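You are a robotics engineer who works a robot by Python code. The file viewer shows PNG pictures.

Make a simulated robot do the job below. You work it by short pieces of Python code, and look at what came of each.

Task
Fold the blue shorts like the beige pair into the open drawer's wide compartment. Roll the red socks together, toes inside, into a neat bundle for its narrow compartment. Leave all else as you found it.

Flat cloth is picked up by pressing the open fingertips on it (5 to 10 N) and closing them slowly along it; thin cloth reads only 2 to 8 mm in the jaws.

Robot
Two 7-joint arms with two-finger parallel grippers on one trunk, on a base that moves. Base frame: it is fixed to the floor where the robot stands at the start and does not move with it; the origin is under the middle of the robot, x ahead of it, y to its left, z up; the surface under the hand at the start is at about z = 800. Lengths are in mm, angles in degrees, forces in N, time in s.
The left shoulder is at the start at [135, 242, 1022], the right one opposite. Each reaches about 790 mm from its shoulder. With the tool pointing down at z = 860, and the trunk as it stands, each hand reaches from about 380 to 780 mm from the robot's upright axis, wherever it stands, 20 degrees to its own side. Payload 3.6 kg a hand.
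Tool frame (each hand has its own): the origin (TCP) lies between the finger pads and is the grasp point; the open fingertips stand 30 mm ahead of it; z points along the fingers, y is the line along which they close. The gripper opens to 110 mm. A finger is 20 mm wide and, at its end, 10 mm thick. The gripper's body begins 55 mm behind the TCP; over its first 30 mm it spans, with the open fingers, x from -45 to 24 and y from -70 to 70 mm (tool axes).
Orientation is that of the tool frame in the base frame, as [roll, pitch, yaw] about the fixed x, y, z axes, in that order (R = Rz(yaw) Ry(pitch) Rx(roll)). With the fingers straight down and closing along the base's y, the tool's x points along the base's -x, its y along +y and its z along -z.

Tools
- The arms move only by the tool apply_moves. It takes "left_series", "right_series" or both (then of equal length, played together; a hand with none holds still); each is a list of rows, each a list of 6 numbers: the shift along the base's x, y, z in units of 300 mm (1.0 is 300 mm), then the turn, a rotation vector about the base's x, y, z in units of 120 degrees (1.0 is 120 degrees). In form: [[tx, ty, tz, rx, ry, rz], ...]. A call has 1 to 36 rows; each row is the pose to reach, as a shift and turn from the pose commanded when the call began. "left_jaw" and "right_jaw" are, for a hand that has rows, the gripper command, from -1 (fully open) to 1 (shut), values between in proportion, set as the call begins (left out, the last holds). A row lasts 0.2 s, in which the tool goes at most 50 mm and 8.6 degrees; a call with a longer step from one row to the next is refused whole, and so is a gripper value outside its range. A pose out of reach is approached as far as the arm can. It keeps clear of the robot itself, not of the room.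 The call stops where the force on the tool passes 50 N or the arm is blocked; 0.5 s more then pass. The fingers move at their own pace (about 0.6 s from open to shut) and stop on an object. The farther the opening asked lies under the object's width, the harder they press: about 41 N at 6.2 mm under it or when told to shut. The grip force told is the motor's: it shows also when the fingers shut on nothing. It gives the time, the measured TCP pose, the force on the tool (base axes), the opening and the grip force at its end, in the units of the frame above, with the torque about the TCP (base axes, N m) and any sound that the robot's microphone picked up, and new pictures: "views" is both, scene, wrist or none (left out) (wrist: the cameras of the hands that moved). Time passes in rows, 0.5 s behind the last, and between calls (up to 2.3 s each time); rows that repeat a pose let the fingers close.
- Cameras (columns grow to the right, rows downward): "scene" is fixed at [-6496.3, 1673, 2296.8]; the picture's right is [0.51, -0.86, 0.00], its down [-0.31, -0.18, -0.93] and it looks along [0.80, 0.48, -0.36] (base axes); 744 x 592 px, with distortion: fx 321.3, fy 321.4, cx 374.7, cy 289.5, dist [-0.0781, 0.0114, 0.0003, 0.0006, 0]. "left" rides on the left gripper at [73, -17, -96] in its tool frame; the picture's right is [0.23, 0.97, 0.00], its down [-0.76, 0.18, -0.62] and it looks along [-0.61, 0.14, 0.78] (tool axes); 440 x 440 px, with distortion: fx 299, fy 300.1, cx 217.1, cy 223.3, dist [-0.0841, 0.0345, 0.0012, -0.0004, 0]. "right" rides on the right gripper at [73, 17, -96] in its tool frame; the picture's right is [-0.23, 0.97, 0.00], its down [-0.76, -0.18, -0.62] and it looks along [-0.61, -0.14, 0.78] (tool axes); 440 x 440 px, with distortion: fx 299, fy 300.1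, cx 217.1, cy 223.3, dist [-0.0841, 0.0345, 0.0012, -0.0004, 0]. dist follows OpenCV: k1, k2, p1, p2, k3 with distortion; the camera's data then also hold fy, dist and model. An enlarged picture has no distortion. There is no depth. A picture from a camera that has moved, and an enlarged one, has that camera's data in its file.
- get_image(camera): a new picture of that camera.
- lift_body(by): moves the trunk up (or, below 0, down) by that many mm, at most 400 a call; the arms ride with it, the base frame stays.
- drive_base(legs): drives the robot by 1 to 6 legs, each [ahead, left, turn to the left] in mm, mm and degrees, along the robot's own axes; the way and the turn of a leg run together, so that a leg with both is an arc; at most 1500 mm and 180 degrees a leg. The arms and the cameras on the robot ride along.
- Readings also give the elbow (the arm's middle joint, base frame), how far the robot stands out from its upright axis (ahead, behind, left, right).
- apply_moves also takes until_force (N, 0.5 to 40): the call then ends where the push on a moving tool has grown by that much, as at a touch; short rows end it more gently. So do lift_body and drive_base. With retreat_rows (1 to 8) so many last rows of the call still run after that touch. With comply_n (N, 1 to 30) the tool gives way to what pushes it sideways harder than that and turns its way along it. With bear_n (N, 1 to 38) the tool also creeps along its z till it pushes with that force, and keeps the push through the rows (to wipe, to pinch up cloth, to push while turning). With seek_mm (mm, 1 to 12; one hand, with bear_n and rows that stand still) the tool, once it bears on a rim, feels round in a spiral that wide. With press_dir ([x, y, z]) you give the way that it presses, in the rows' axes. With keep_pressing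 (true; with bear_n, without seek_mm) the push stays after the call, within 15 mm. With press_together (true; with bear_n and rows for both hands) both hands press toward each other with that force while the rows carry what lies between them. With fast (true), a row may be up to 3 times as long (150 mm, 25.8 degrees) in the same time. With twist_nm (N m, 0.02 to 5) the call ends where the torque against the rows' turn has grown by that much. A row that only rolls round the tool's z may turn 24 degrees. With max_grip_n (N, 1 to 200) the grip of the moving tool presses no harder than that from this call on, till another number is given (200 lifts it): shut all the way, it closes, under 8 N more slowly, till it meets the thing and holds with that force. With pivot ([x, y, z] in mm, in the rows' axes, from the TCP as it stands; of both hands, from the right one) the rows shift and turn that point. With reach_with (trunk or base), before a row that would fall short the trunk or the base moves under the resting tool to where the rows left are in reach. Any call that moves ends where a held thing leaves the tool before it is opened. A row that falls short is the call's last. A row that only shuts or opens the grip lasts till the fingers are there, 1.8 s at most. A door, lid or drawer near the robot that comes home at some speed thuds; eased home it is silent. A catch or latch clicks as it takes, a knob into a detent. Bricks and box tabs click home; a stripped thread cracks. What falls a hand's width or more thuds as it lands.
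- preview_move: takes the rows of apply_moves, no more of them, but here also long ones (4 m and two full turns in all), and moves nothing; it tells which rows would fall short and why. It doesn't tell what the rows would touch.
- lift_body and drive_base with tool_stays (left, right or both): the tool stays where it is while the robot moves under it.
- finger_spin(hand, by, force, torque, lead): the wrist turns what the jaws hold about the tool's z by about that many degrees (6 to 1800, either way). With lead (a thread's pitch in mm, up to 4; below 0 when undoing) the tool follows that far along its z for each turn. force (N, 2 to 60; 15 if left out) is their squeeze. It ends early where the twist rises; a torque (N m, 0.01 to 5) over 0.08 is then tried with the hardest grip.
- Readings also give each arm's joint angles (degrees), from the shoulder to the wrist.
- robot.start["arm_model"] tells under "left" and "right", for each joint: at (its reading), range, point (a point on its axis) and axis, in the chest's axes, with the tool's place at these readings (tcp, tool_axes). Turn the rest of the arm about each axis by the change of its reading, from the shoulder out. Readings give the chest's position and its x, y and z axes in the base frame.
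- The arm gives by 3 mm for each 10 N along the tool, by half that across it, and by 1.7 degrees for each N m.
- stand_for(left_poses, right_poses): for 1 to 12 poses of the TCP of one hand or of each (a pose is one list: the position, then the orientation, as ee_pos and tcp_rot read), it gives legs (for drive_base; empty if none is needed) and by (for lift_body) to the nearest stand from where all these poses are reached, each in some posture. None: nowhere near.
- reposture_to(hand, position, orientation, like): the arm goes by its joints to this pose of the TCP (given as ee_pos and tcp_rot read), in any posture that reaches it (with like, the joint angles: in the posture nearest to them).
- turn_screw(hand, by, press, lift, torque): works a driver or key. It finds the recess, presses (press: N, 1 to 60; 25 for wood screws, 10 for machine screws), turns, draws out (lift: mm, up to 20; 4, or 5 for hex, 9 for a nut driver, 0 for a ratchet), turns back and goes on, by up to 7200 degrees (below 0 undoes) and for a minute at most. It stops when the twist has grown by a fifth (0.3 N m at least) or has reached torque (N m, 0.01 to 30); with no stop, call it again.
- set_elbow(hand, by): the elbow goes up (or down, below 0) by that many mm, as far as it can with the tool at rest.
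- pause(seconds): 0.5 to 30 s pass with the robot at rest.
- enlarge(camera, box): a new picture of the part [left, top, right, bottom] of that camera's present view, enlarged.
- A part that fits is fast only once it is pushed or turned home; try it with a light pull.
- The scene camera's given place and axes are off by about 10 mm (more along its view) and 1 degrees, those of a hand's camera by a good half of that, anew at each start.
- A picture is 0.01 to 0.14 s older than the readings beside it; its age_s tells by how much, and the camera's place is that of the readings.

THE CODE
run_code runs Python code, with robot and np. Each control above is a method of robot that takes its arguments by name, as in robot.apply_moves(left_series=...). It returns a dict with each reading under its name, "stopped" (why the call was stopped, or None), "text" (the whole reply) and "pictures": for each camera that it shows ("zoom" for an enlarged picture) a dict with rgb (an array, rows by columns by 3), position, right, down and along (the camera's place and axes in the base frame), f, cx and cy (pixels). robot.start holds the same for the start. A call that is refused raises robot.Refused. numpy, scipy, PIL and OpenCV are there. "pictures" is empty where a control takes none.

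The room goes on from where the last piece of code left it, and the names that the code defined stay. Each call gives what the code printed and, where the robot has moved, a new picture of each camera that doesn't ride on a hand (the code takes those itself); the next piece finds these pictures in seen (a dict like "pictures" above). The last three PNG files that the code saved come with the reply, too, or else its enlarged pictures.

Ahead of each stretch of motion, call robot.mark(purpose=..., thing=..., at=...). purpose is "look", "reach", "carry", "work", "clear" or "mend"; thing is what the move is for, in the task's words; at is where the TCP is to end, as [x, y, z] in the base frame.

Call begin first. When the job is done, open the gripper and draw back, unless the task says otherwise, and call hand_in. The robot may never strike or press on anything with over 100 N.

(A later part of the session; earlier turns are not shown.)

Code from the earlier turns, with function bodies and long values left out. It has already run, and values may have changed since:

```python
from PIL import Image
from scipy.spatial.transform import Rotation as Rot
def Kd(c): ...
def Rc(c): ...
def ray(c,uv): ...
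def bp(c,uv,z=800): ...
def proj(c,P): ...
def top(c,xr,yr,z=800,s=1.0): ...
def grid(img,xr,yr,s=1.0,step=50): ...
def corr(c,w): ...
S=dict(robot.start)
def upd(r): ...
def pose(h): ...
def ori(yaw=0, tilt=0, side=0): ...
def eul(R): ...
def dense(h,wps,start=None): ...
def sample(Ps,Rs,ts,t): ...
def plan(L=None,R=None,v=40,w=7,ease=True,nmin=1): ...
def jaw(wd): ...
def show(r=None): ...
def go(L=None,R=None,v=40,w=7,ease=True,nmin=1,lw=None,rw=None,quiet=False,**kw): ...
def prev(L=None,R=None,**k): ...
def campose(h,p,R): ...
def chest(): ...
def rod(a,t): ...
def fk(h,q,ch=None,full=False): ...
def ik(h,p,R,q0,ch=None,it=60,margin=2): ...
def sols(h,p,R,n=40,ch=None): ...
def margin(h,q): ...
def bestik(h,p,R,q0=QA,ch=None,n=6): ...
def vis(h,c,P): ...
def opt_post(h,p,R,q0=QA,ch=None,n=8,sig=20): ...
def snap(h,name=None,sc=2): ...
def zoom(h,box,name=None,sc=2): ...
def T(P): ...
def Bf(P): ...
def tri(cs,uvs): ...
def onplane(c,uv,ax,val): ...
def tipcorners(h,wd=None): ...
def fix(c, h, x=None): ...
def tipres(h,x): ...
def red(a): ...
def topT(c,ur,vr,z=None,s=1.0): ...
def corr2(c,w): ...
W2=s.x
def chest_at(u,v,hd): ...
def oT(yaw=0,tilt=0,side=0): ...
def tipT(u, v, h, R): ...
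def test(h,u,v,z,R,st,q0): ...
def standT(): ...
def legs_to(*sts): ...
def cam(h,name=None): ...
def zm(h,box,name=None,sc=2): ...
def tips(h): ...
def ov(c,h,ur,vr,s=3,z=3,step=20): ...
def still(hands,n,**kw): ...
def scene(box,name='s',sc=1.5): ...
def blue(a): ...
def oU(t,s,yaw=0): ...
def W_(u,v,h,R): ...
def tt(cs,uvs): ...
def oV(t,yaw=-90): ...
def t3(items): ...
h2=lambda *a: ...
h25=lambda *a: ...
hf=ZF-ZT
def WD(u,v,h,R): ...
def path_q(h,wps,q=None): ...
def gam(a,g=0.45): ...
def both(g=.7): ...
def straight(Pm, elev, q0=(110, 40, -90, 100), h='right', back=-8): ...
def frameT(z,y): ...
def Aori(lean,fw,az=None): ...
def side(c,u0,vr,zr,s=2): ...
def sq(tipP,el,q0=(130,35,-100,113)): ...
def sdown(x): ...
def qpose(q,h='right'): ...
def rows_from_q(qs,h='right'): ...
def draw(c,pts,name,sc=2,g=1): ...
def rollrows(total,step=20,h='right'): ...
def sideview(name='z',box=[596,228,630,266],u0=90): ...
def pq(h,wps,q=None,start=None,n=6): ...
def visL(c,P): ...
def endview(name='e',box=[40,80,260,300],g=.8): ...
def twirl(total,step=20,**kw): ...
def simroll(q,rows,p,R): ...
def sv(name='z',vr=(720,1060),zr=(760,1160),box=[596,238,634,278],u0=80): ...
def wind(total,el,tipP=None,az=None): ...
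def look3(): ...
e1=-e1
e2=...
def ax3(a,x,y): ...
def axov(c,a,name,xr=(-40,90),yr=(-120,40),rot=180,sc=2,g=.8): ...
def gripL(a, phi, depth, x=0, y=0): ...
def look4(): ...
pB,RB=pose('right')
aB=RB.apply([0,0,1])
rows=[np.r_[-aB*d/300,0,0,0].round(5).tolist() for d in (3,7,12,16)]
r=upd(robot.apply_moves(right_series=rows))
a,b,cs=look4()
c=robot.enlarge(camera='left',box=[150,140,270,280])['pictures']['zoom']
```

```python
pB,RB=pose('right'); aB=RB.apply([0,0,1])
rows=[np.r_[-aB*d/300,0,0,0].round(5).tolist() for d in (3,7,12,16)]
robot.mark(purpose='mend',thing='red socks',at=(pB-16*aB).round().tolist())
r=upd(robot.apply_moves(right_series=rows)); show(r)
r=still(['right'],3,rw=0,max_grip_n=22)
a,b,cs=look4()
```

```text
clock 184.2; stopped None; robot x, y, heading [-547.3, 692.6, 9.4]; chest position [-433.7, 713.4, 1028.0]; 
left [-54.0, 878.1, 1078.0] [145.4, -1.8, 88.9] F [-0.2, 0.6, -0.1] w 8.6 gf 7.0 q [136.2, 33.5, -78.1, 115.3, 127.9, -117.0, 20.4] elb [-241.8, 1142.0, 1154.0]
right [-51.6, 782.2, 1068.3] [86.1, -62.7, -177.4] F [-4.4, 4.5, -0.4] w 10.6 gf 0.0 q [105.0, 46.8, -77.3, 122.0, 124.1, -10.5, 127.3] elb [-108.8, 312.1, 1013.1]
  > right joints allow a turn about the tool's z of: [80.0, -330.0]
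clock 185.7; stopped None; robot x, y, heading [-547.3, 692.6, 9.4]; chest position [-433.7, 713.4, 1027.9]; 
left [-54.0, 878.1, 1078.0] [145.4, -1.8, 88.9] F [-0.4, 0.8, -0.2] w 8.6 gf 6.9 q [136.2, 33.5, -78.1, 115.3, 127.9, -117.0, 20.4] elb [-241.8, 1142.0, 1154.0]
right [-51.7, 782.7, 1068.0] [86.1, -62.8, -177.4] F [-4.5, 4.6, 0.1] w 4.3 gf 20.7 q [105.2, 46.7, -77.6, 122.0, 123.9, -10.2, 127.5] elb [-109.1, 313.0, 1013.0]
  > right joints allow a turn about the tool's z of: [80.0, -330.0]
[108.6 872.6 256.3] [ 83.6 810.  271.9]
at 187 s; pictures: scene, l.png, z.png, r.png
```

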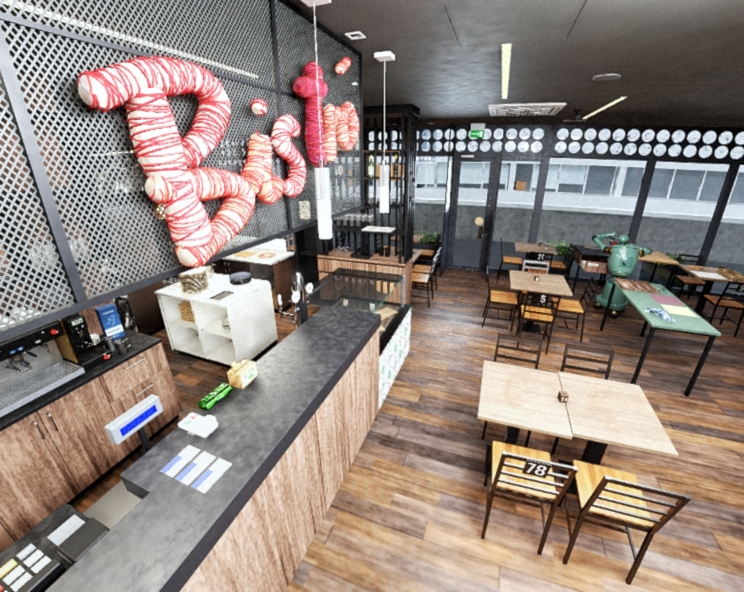

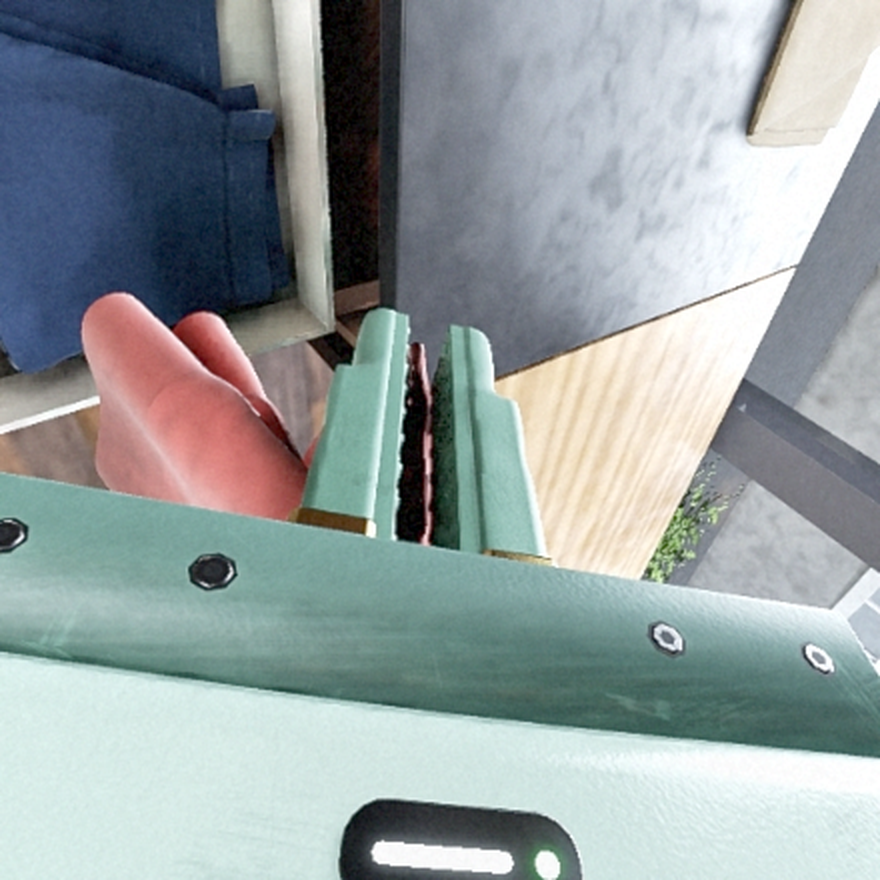

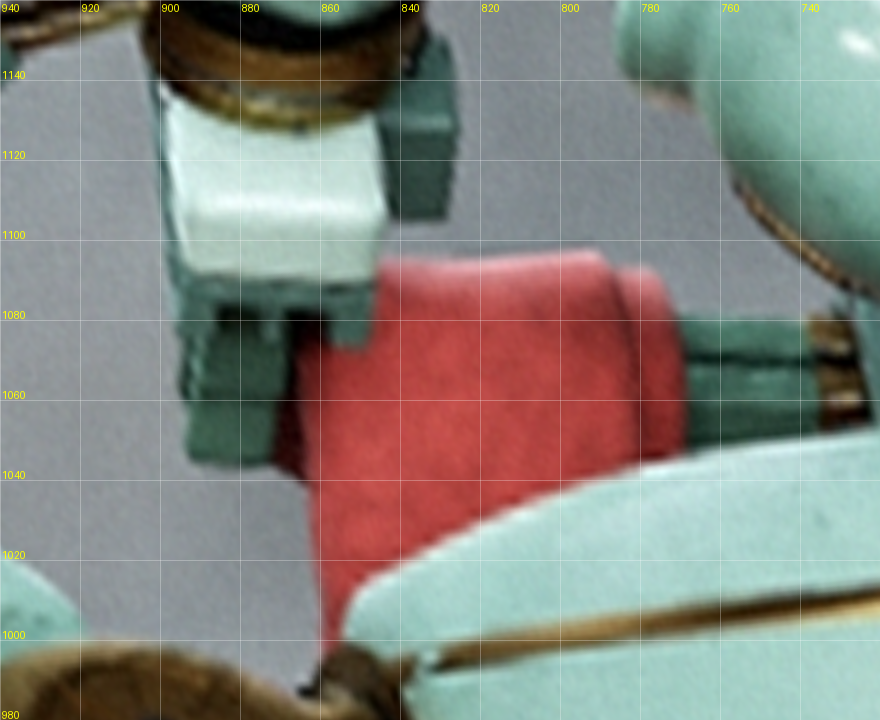

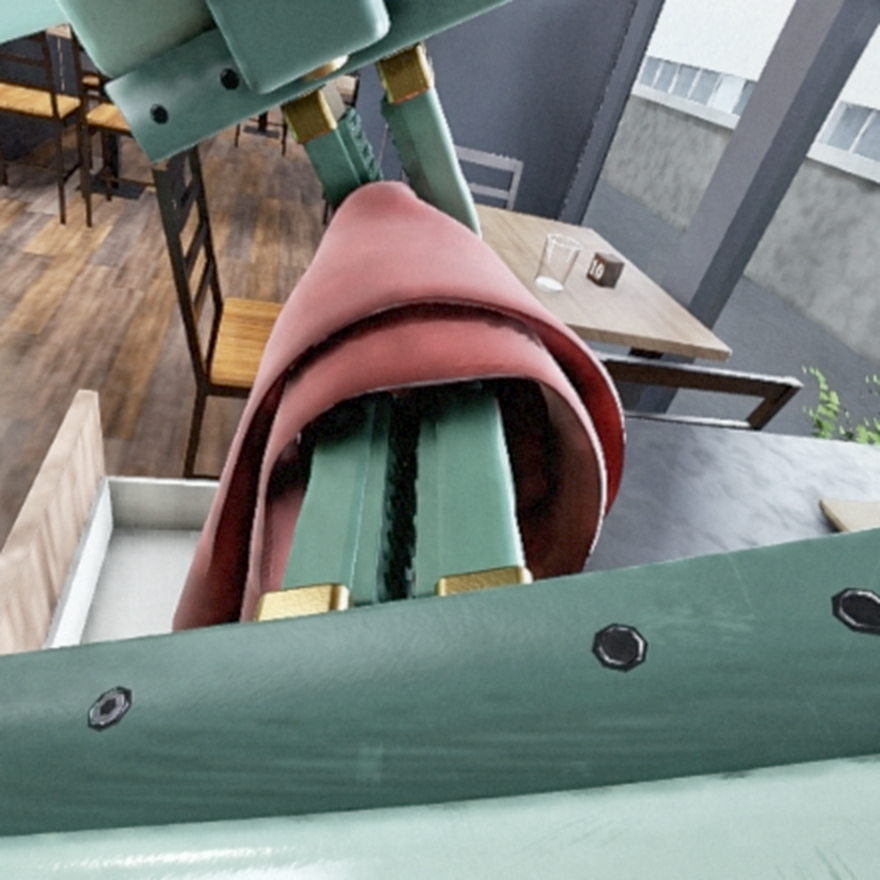

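```python
aB0=np.cross(e1,e2); aB0*=np.sign(aB0@aB); aB=aB0
g=gripL(14.5,58,12,6,-4)
a=plan(L=[g],v=8); a['left_series']=[[0]*6]*2+a['left_series']
robot.mark(purpose='mend',thing='red socks',at=g[0].round().tolist())
r=upd(robot.apply_moves(**a,left_jaw=-1)); show(r)
a,b,cs=look4()
axov(a,-10,'l',(-40,80),(-100,40),rot=0,g=.7)
```

```text
clock 189.2; stopped None; robot x, y, heading [-547.3, 692.6, 9.4]; chest position [-433.7, 713.4, 1028.0]; 
left [-66.1, 878.8, 1083.1] [147.6, -1.7, 88.8] F [-0.4, 0.5, -0.1] w 109.9 gf 0.0 q [138.5, 33.8, -78.6, 115.1, 132.5, -117.7, 20.9] elb [-249.0, 1142.0, 1162.9]
right [-51.4, 782.3, 1068.1] [86.1, -62.8, -177.4] F [-4.5, 4.7, 0.3] w 4.3 gf 22.1 q [105.1, 46.8, -77.4, 122.0, 124.1, -10.4, 127.4] elb [-108.7, 312.1, 1013.0]
  > left joints allow a turn about the tool's z of: [220.0, -170.0]
at 189 s; pictures: scene, z.png, r.png, l.png
```

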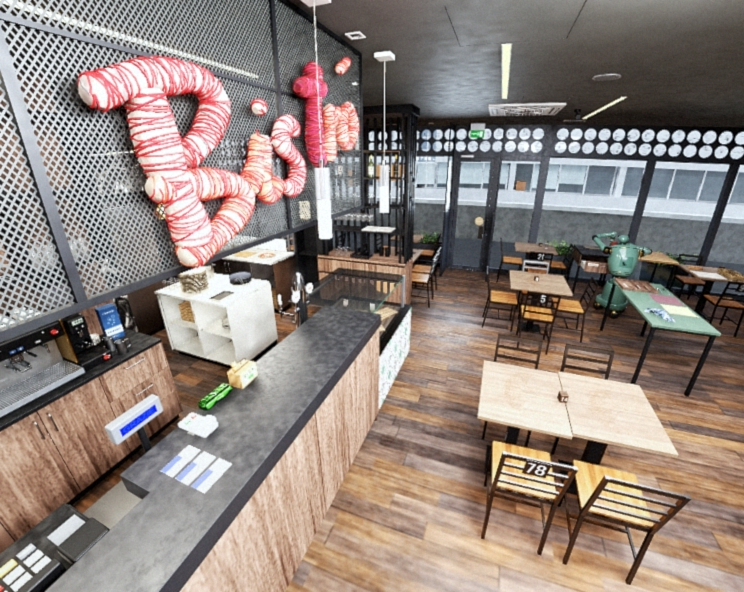

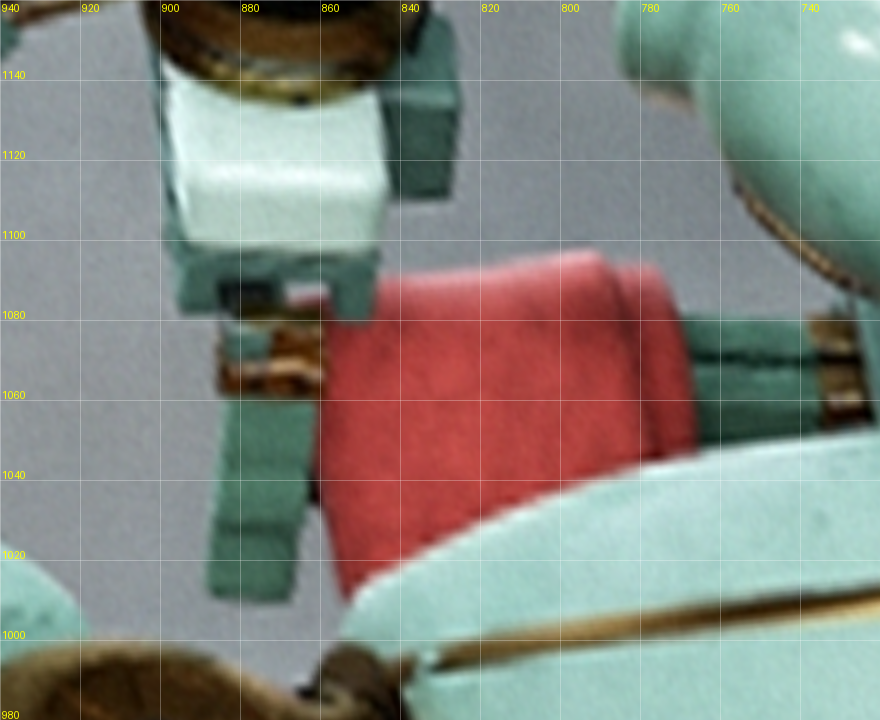

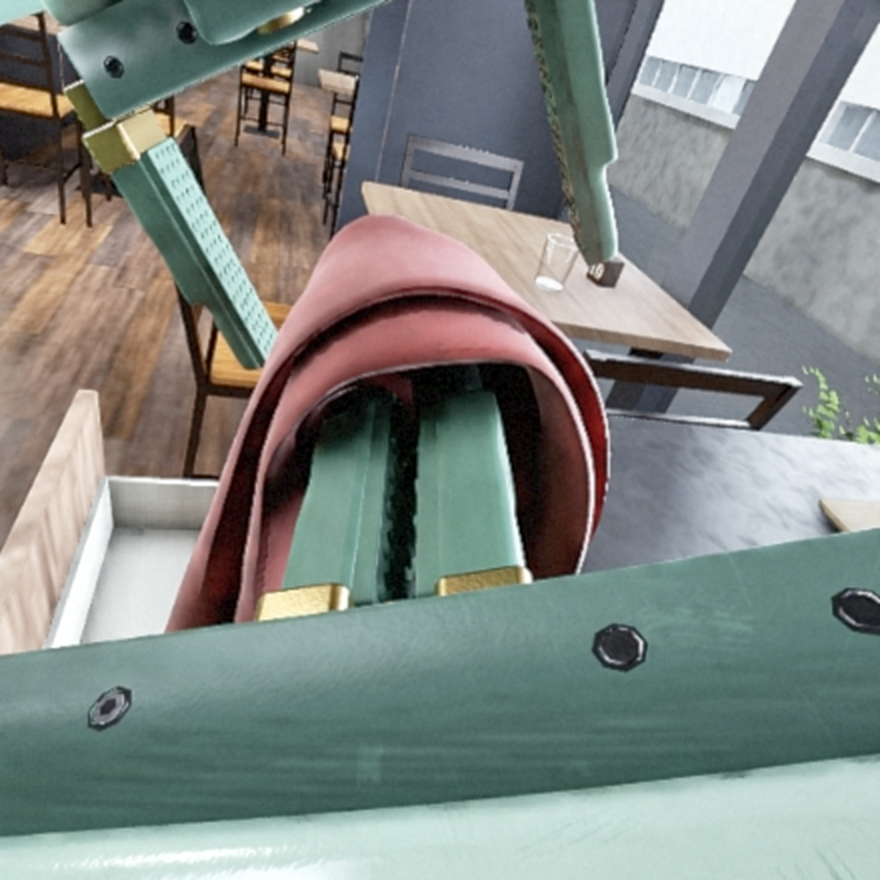

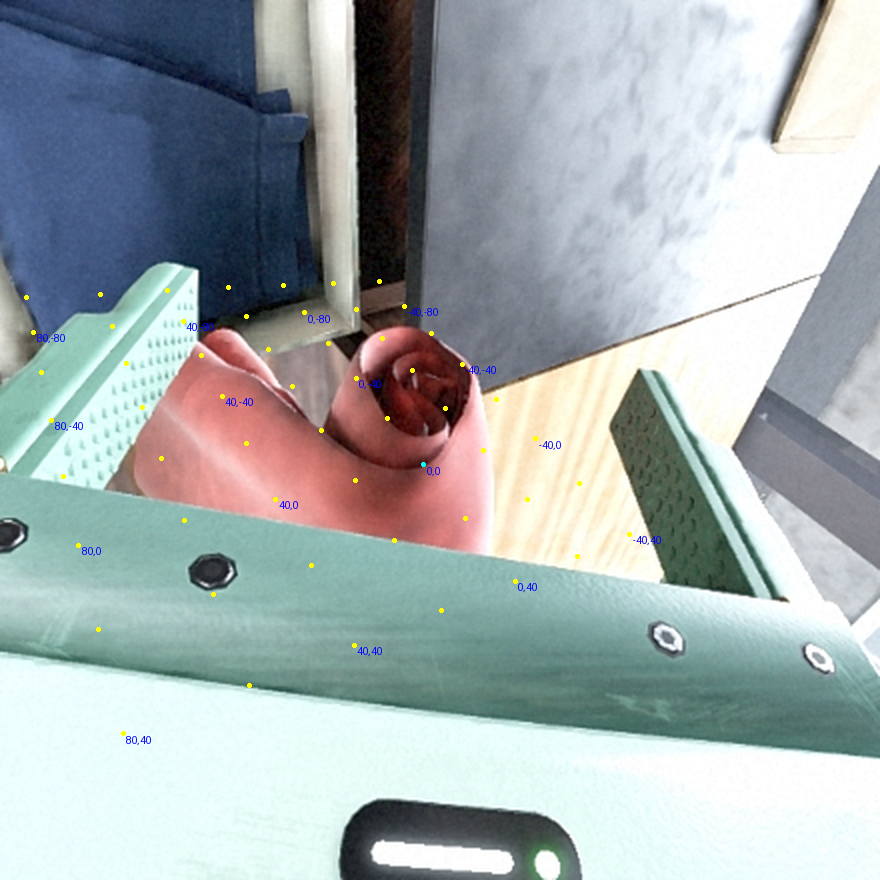

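```python
g1=gripL(-19,58,12,7,-4); g2=gripL(-20,55,22,1,-6)
r=prev(L=[g1,g2],v=14); assert 'every row' in r['text']
robot.mark(purpose='reach',thing='red socks',at=g2[0].round().tolist())
r=go(L=[g1,g2],v=14)
a=cam('left'); Image.fromarray(gam(a['rgb'],.7)).resize((880,880),Image.LANCZOS).save('l0.png')
r=still(['left'],7,lw=0,max_grip_n=20)
a,b,cs=look4()
```

```text
4 rows: every row is in reach
clock 190.7; stopped None; robot x, y, heading [-547.3, 692.6, 9.4]; chest position [-433.8, 713.4, 1028.0]; 
left [-57.2, 843.7, 1071.4] [145.2, -1.9, 89.0] F [-0.5, 0.6, 0.1] w 109.9 gf 0.0 q [137.6, 28.0, -80.1, 114.7, 126.9, -115.4, 24.7] elb [-229.0, 1116.0, 1164.9]
right [-51.6, 782.2, 1068.3] [86.1, -62.8, -177.4] F [-4.7, 4.4, 0.6] w 4.3 gf 21.9 q [105.2, 46.8, -77.4, 122.0, 124.1, -10.4, 127.5] elb [-108.7, 312.1, 1013.0]
  > left joints allow a turn about the tool's z of: [220.0, -170.0]
clock 196.7; stopped None; robot x, y, heading [-547.3, 692.6, 9.4]; chest position [-433.7, 713.4, 1028.0]; 
left [-56.9, 843.3, 1071.3] [145.3, -1.9, 88.9] F [0.4, 0.5, 0.8] w 18.0 gf 17.8 q [137.7, 27.9, -80.2, 114.5, 127.0, -115.3, 24.4] elb [-229.0, 1115.9, 1166.1]
right [-51.6, 782.3, 1068.0] [86.4, -62.7, -177.6] F [-5.3, 4.9, 0.0] w 4.3 gf 22.0 q [105.1, 46.8, -77.4, 122.0, 124.1, -10.6, 127.4] elb [-109.0, 312.9, 1013.0]
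  > left joints allow a turn about the tool's z of: [220.0, -170.0]
[100.  838.8 249.6] [ 83.6 809.6 271.9]
at 198 s; pictures: scene, l.png, z.png, r.png
```

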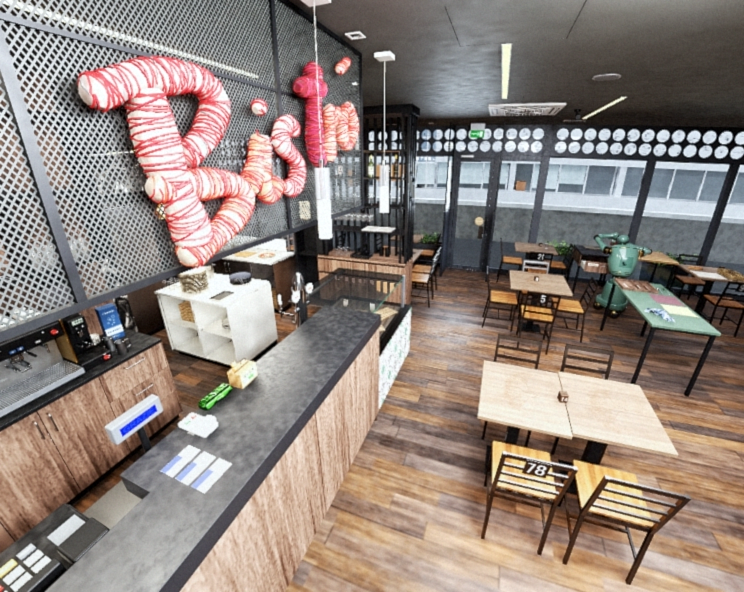

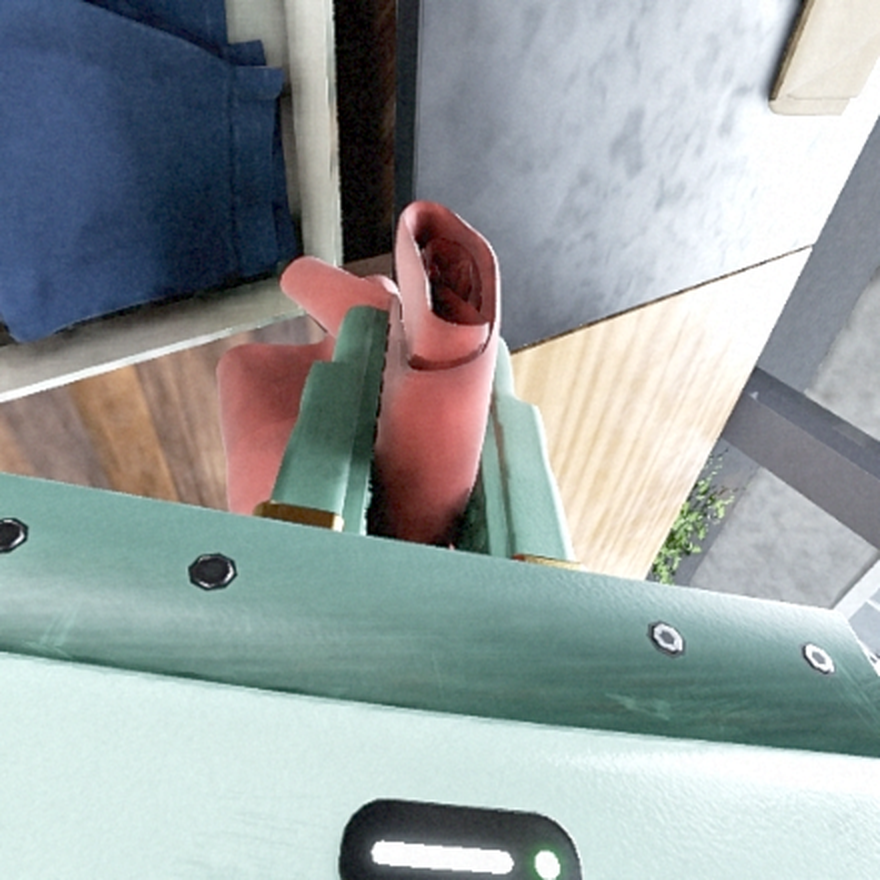

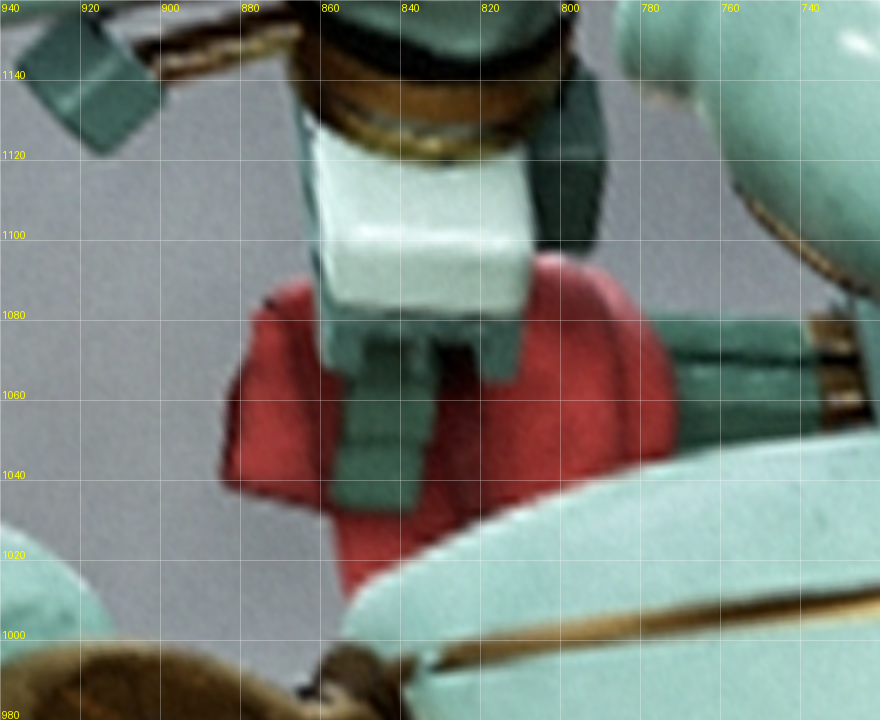

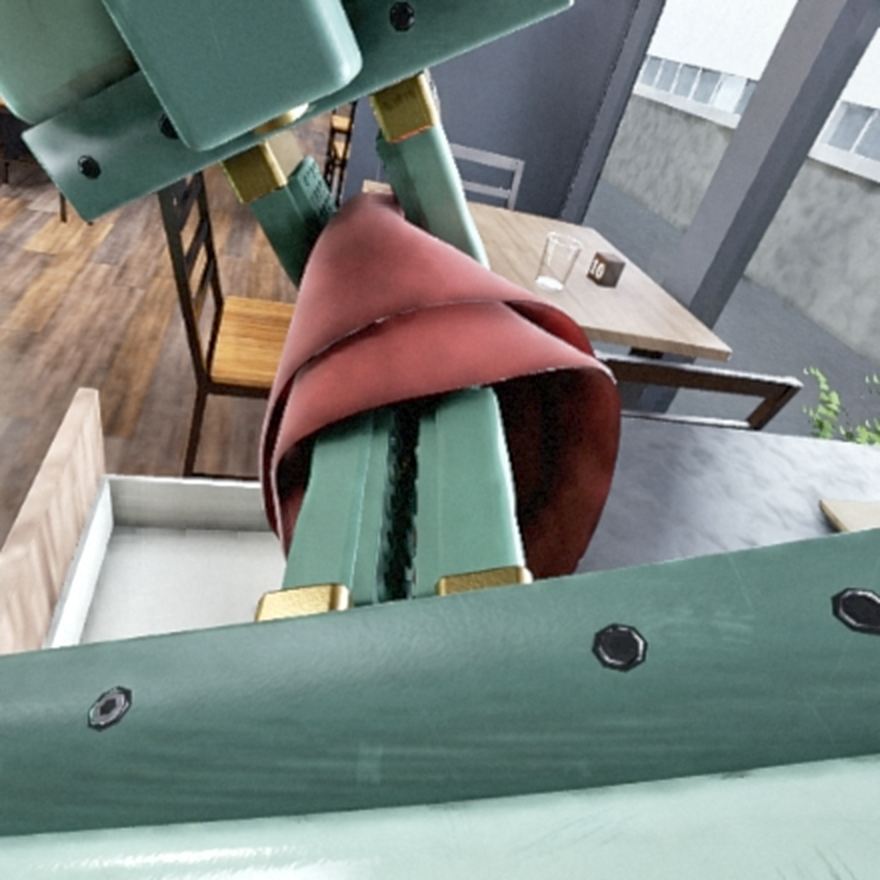

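```python
pB,RB=pose('right'); aB=RB.apply([0,0,1])
rows=[[0]*6]*2+[np.r_[-aB*d/300,0,0,0].round(5).tolist() for d in (4,11,21,35,52,72,92,105)]
r=robot.preview_move(right_series=rows); print(r['text'])
robot.mark(purpose='clear',thing='red socks',at=(pB-105*aB).round().tolist())
r=upd(robot.apply_moves(right_series=rows,right_jaw=jaw(11))); show(r)
a,b,cs=look4()
```

```text
every row is in reach
clock 203.2; stopped None; robot x, y, heading [-547.3, 692.6, 9.4]; chest position [-433.6, 713.4, 1027.9]; 
left [-57.1, 843.8, 1071.6] [145.3, -1.9, 88.8] F [-0.1, 0.5, -0.3] w 17.3 gf 19.0 q [137.7, 28.0, -80.1, 114.6, 127.0, -115.2, 24.3] elb [-230.0, 1115.9, 1166.0]
right [-52.7, 677.7, 1065.8] [86.3, -62.5, -177.6] F [-4.4, 4.4, 0.2] w 11.3 gf 0.1 q [82.9, 62.4, -51.3, 126.8, 146.4, -29.7, 114.4] elb [-176.8, 242.0, 966.0]
  > right joints allow a turn about the tool's z of: [70.0, -360.0]
at 204 s; pictures: scene, l.png, z.png, r.png
```

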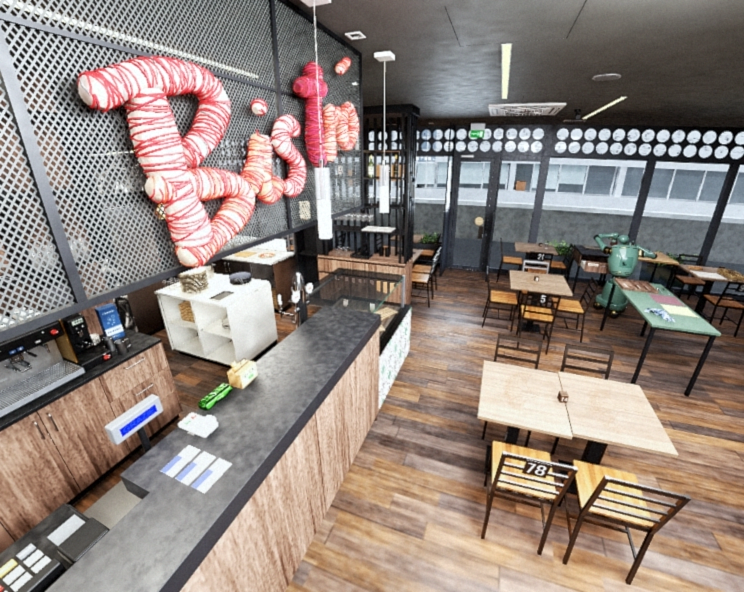

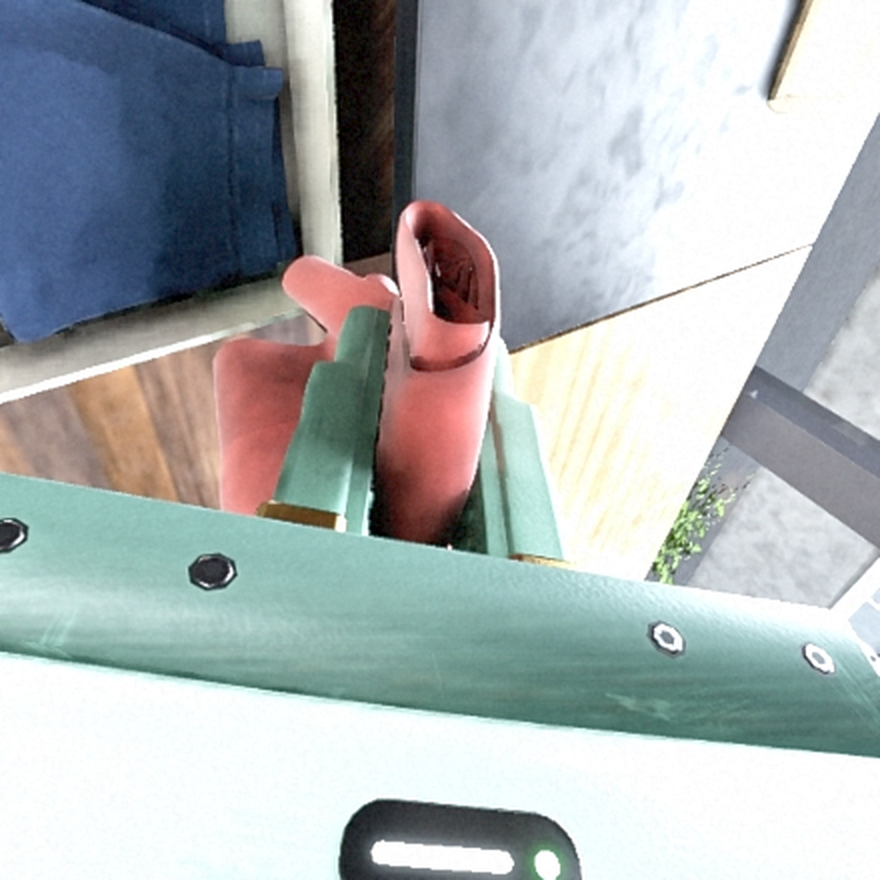

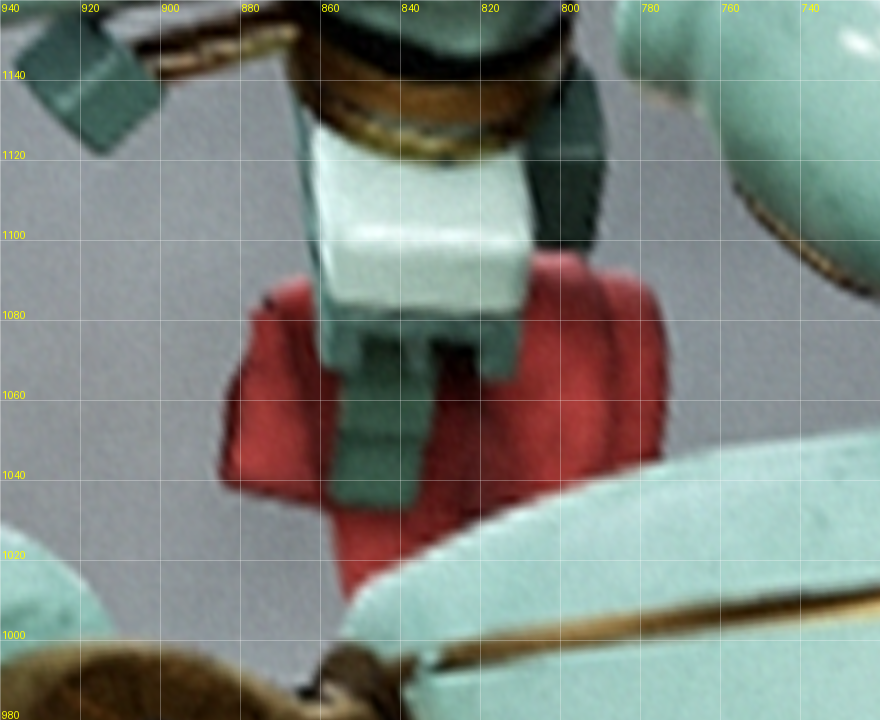

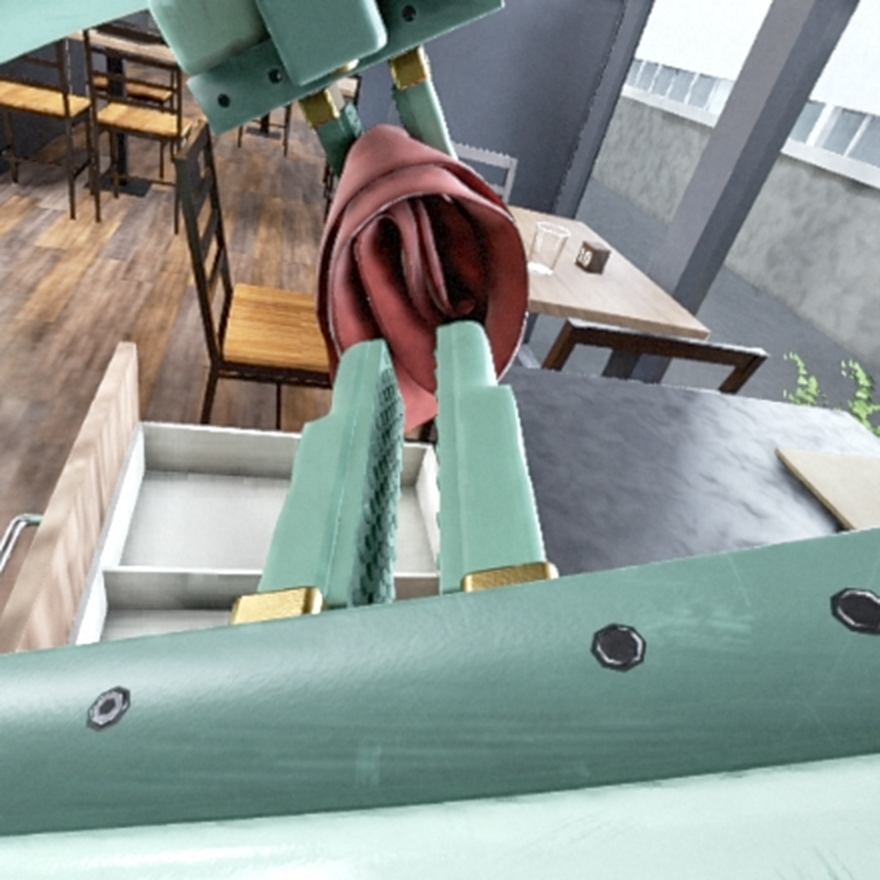

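```python
def RL(tilt,az=90,pitch=0):
    # tool x = roll axis; tilt>0 leans the hand the way the roll winds
    ax=Bf([np.cos(np.radians(az)),np.sin(np.radians(az)),0]); z=np.array([0,0,-1.])
    R0=Rot.from_matrix(np.c_[ax,np.cross(z,ax),z])
    return Rot.from_rotvec(np.radians(tilt)*ax)*R0*Rot.from_euler('y',pitch,degrees=True)
print(T(RL(-35).apply([0,0,1])).round(2),np.degrees((RL(-35,80)*pose('left')[1].inv()).magnitude()))
wps=[WD(105,1040,330,RL(-35,86)),WD(100,1114,190,RL(-35)),WD(98,1114,110,RL(-35)),WD(90,1114,68,RL(-35)),WD(62,1114,35,RL(-20)),WD(35,1114,14,RL(0)),WD(38,1114,14,RL(20)),WD(40,1114,14,RL(33))]
path_q('left',wps)
print('az180')
wps2=[WD(105,1040,330,RL(-35,120)),WD(60,1125,190,RL(-35,180)),WD(60,1125,110,RL(-35,180)),WD(60,1120,68,RL(-35,180)),WD(60,1090,35,RL(-20,180)),WD(60,1060,14,RL(0,180)),WD(60,1063,14,RL(20,180)),WD(60,1065,14,RL(40,180))]
path_q('left',wps2)
a=cam('left'); pL,RLn=pose('left')
for px in [(145,137),(109,175),(112,250)]:
    for xx in [0,-20,-40,-60]:
        d=ray(a,np.array([px],float))[0] if 'ray' in globals() else None
        if d is None: break
        n=RLn.apply([1,0,0]); t=((pL+xx*n-a['position'])@n)/(d@n); Pp=a['position']+t*d
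        print(px,xx,(T(Pp)-T(pL+RLn.apply([0,0,30]))).round())
```

```text
[ 0.57 -0.   -0.82] 2.0452339390477987
left 0.0 [ 115.   68.  -76.  134.  107. -104.    4.] elb [-153. 1297. 1044.] wr [ -21. 1049. 1113.]
left 0.0 [ 93.  82. -84. 134.  73. -76.  -8.] elb [-225. 1322. 1006.] wr [ -26. 1114.  973.]
left 0.2 [ 83.  79. -90. 130.  54. -66.  -4.] elb [-213. 1317.  984.] wr [ -28. 1114.  893.]
left 0.1 [ 78.  77. -93. 127.  44. -61.  -0.] elb [-209. 1314.  970.] wr [ -36. 1114.  851.]
left 0.2 [ 81.  74. -95. 122.  64. -67. -10.] elb [-191. 1308.  965.] wr [ -13. 1114.  845.]
left 0.0 [ 85.  67. -97. 111.  92. -79. -19.] elb [-158. 1293.  959.] wr [  35. 1114.  837.]
left 0.0 [ 89.  55. -99.  91. 120. -97. -25.] elb [-104. 1257.  950.] wr [ 113. 1114.  824.]
left 0.3 [  90.   46. -103.   75.  136. -110.  -27.] elb [ -70. 1222.  941.] wr [ 160. 1114.  802.]
az180
left 0.0 [ 135.   53. -100.  131.  117. -121.   55.] elb [-102. 1249. 1111.] wr [  -4.  977. 1113.]
left 0.0 [ 130.   47. -126.  119.  122. -122.  110.] elb [ -72. 1229. 1090.] wr [ 60. 999. 973.]
left 0.1 [ 117.   45. -125.  114.  109. -115.  110.] elb [ -55. 1221. 1038.] wr [ 60. 999. 893.]
left 0.0 [ 110.   42. -125.  110.  103. -111.  110.] elb [ -46. 1210. 1011.] wr [ 60. 994. 851.]
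left 0.2 [ 104.   48. -118.  110.   96.  -96.   98.] elb [ -67. 1232.  988.] wr [  60. 1015.  845.]
left 0.0 [  97.   56. -110.  108.   94.  -75.   78.] elb [-101. 1260.  971.] wr [  60. 1060.  837.]
left 0.0 [  90.   65. -104.  102.  109.  -59.   47.] elb [-145. 1287.  964.] wr [  60. 1138.  824.]
left 0.0 [ 79.  67. -95.  90. 141. -57.  12.] elb [-166. 1293.  945.] wr [  60. 1206.  785.]
(145, 137) 0 [-13.   4. -46.]
(145, 137) -20 [  2. -18. -86.]
(145, 137) -40 [  18.  -40. -126.]
(145, 137) -60 [  33.  -62. -166.]
(109, 175) 0 [-45.   9. -12.]
(109, 175) -20 [-38. -12. -43.]
(109, 175) -40 [-31. -32. -74.]
(109, 175) -60 [ -24.  -53. -105.]
(112, 250) 0 [-59.  10.  32.]
(112, 250) -20 [-56. -10.  13.]
(112, 250) -40 [-52. -31.  -6.]
(112, 250) -60 [-49. -51. -25.]
at 204 s; pictures: none, as the robot has not moved
```

```python
b=cam('right')
print('chair seat corners',T(bp(b,np.array([[111,177],[117,143],[160,185]],float),450)).round())
print(T(b['position']).round())
def clear_path(h,wps,q=None,n=4):
    q=np.array(S[h+'_joint angles']) if q is None else q
    Ps,Rs=dense(h,wps); ts=np.arange(len(Ps)); p,R=sample(Ps,Rs,ts,np.linspace(0,ts[-1],n*len(wps)+1))
    def dbox(P,lo,hi): return np.linalg.norm(np.maximum(0,np.maximum(np.array(lo)-P,P-np.array(hi))),axis=1)
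    for i in range(len(p)):
        q,e=ik(h,p[i],R[i],q)
        if i%n or not i: continue
        f=fk(h,q,full=True); el,wr=f[2][3],f[2][5]
        Pa=np.vstack([np.linspace(el,wr,12),np.linspace(wr,p[i]-R[i].apply([0,0,110]),6)]); rad=np.r_[np.full(10,45),np.full(3,55),np.full(5,45)]
        body=np.array([p[i]+R[i].apply([x,y,z]) for x in(-45,24) for y in(-66,66) for z in(-55,-110)]+[p[i]+R[i].apply([95,y,-96]) for y in(-35,0)])
        Pa=T(np.vstack([Pa,body])); rad=np.r_[rad,np.zeros(len(body))]
        out=[(dbox(Pa,lo,hi)-rad).min().round() for lo,hi in [((-118,600,560),(-98,1225,770)),((269,600,745),(900,1225,797)),((-100,600,500),(270,1225,603)),((-98,1195,600),(262,1207,672)),((-98,985,600),(262,992,672))]]
        print(round(e,1),q.round(),'elb',T(el).round(),'panel,slab,floor,side,divider',out)
    return q
hov=[WD(135,1010,340,RL(-42,85)),WD(180,1105,190,RL(-52)),WD(190,1114,105,RL(-55))]
lay=[WD(186,1114,70,RL(-55)),WD(158,1114,45,RL(-43)),WD(124,1114,25,RL(-26)),WD(90,1114,16,RL(-10)),WD(58,1114,15,RL(5)),WD(42,1114,16,RL(20)),WD(38,1114,18,RL(33))]
clear_path('left',hov+lay)
r=prev(L=hov+lay)
```

```text
chair seat corners [[ -42. 1735.  450.]
 [ -44. 2077.  450.]
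 [ 164. 1718.  450.]]
[  28.  588. 1135.]
0.1 [ 112.   62.  -75.  133.   97. -102.    6.] elb [-125. 1281. 1040.] panel,slab,floor,side,divider [np.float64(228.0), np.float64(289.0), np.float64(359.0), np.float64(327.0), np.float64(290.0)]
0.0 [ 83.  75. -81. 126.  44. -64.  -1.] elb [-191. 1310.  978.] panel,slab,floor,side,divider [np.float64(130.0), np.float64(153.0), np.float64(190.0), np.float64(138.0), np.float64(139.0)]
0.0 [ 72.  70. -84. 116.  19. -54.   8.] elb [-183. 1300.  943.] panel,slab,floor,side,divider [np.float64(62.0), np.float64(112.0), np.float64(100.0), np.float64(65.0), np.float64(83.0)]
0.1 [ 68.  67. -85. 112.  12. -52.  13.] elb [-181. 1294.  928.] panel,slab,floor,side,divider [np.float64(38.0), np.float64(115.0), np.float64(65.0), np.float64(45.0), np.float64(77.0)]
0.0 [ 72.  68. -89. 113.  31. -54.   2.] elb [-177. 1296.  937.] panel,slab,floor,side,divider [np.float64(47.0), np.float64(121.0), np.float64(62.0), np.float64(44.0), np.float64(77.0)]
0.0 [ 79.  67. -92. 111.  59. -61. -12.] elb [-164. 1293.  948.] panel,slab,floor,side,divider [np.float64(70.0), np.float64(123.0), np.float64(72.0), np.float64(54.0), np.float64(77.0)]
0.0 [ 84.  65. -95. 107.  83. -72. -20.] elb [-149. 1287.  953.] panel,slab,floor,side,divider [np.float64(88.0), np.float64(132.0), np.float64(88.0), np.float64(60.0), np.float64(79.0)]
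0.0 [ 87.  61. -97. 102. 102. -84. -23.] elb [-131. 1277.  955.] panel,slab,floor,side,divider [np.float64(98.0), np.float64(133.0), np.float64(94.0), np.float64(62.0), np.float64(81.0)]
0.0 [ 90.  55. -99.  90. 120. -98. -25.] elb [-102. 1255.  951.] panel,slab,floor,side,divider [np.float64(107.0), np.float64(99.0), np.float64(73.0), np.float64(57.0), np.float64(77.0)]
0.0 [  91.   47. -103.   76.  136. -111.  -26.] elb [ -72. 1225.  943.] panel,slab,floor,side,divider [np.float64(117.0), np.float64(56.0), np.float64(53.0), np.float64(55.0), np.float64(77.0)]
26 rows: every row is in reach
at 204 s; pictures: scene
```

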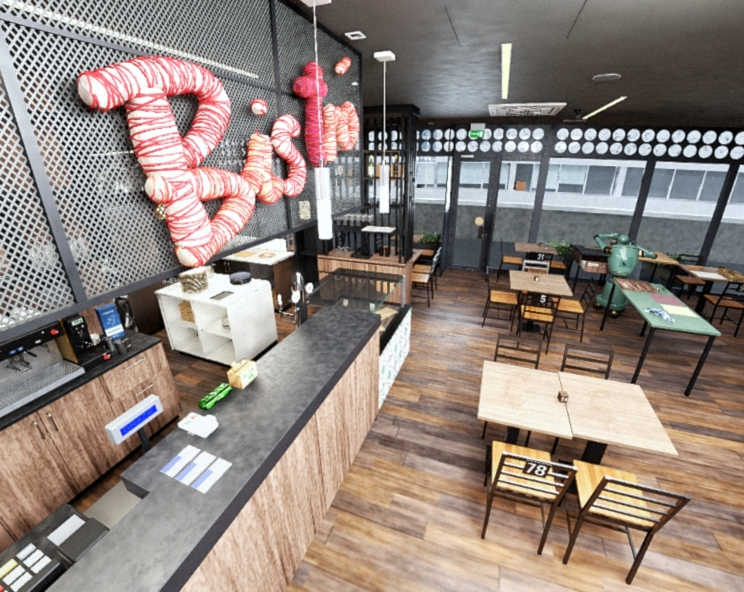

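```python
a=plan(L=hov,v=38); a['right_series']=[[0]*6]*len(a['left_series'])
robot.mark(purpose='carry',thing='red socks',at=hov[-1][0].round().tolist())
r=upd(robot.apply_moves(**a,right_jaw=-1)); show(r); print(tips('left')-[0,0,hf])
def rz(name='r',half=45,g=.8,P=None):
    c=cam('right'); P=pose('left')[0] if P is None else P
    uv=proj(c,np.array([P]))[0]; box=[int(uv[0]-half),int(uv[1]-half),int(uv[0]+half),int(uv[1]+half)]
    z=fix(robot.enlarge(camera='right',box=box)['pictures']['zoom'],'right')
    Image.fromarray(gam(z['rgb'],g)).resize((880,880),Image.LANCZOS).save(name+'.png'); return z
zR=rz('r',50,P=Bf([170,1090,670]))
aL=cam('left'); Image.fromarray(gam(aL['rgb'],.8)).resize((880,880),Image.LANCZOS).save('l.png')
```

```text
clock 207.2; stopped None; robot x, y, heading [-547.3, 692.6, 9.4]; chest position [-433.8, 713.4, 1028.1]; 
left [-21.3, 1126.2, 725.1] [125.3, -0.1, 99.4] F [-0.5, 0.9, 0.4] w 17.0 gf 18.7 q [72.3, 69.9, -84.2, 115.9, 19.8, -53.7, 8.1] elb [-396.0, 1252.0, 944.0]
right [-53.2, 677.9, 1065.3] [86.2, -62.6, -177.4] F [-4.4, 4.5, 0.6] w 109.9 gf 0.0 q [82.7, 62.4, -51.3, 126.9, 146.4, -29.6, 114.3] elb [-176.8, 242.0, 966.0]
  > left joints allow a turn about the tool's z of: [210.0, -270.0]
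  > right joints allow a turn about the tool's z of: [70.0, -360.0]
[ 189.35287363 1114.25788211  104.76429767]
at 208 s; pictures: scene, r.png, l.png
```

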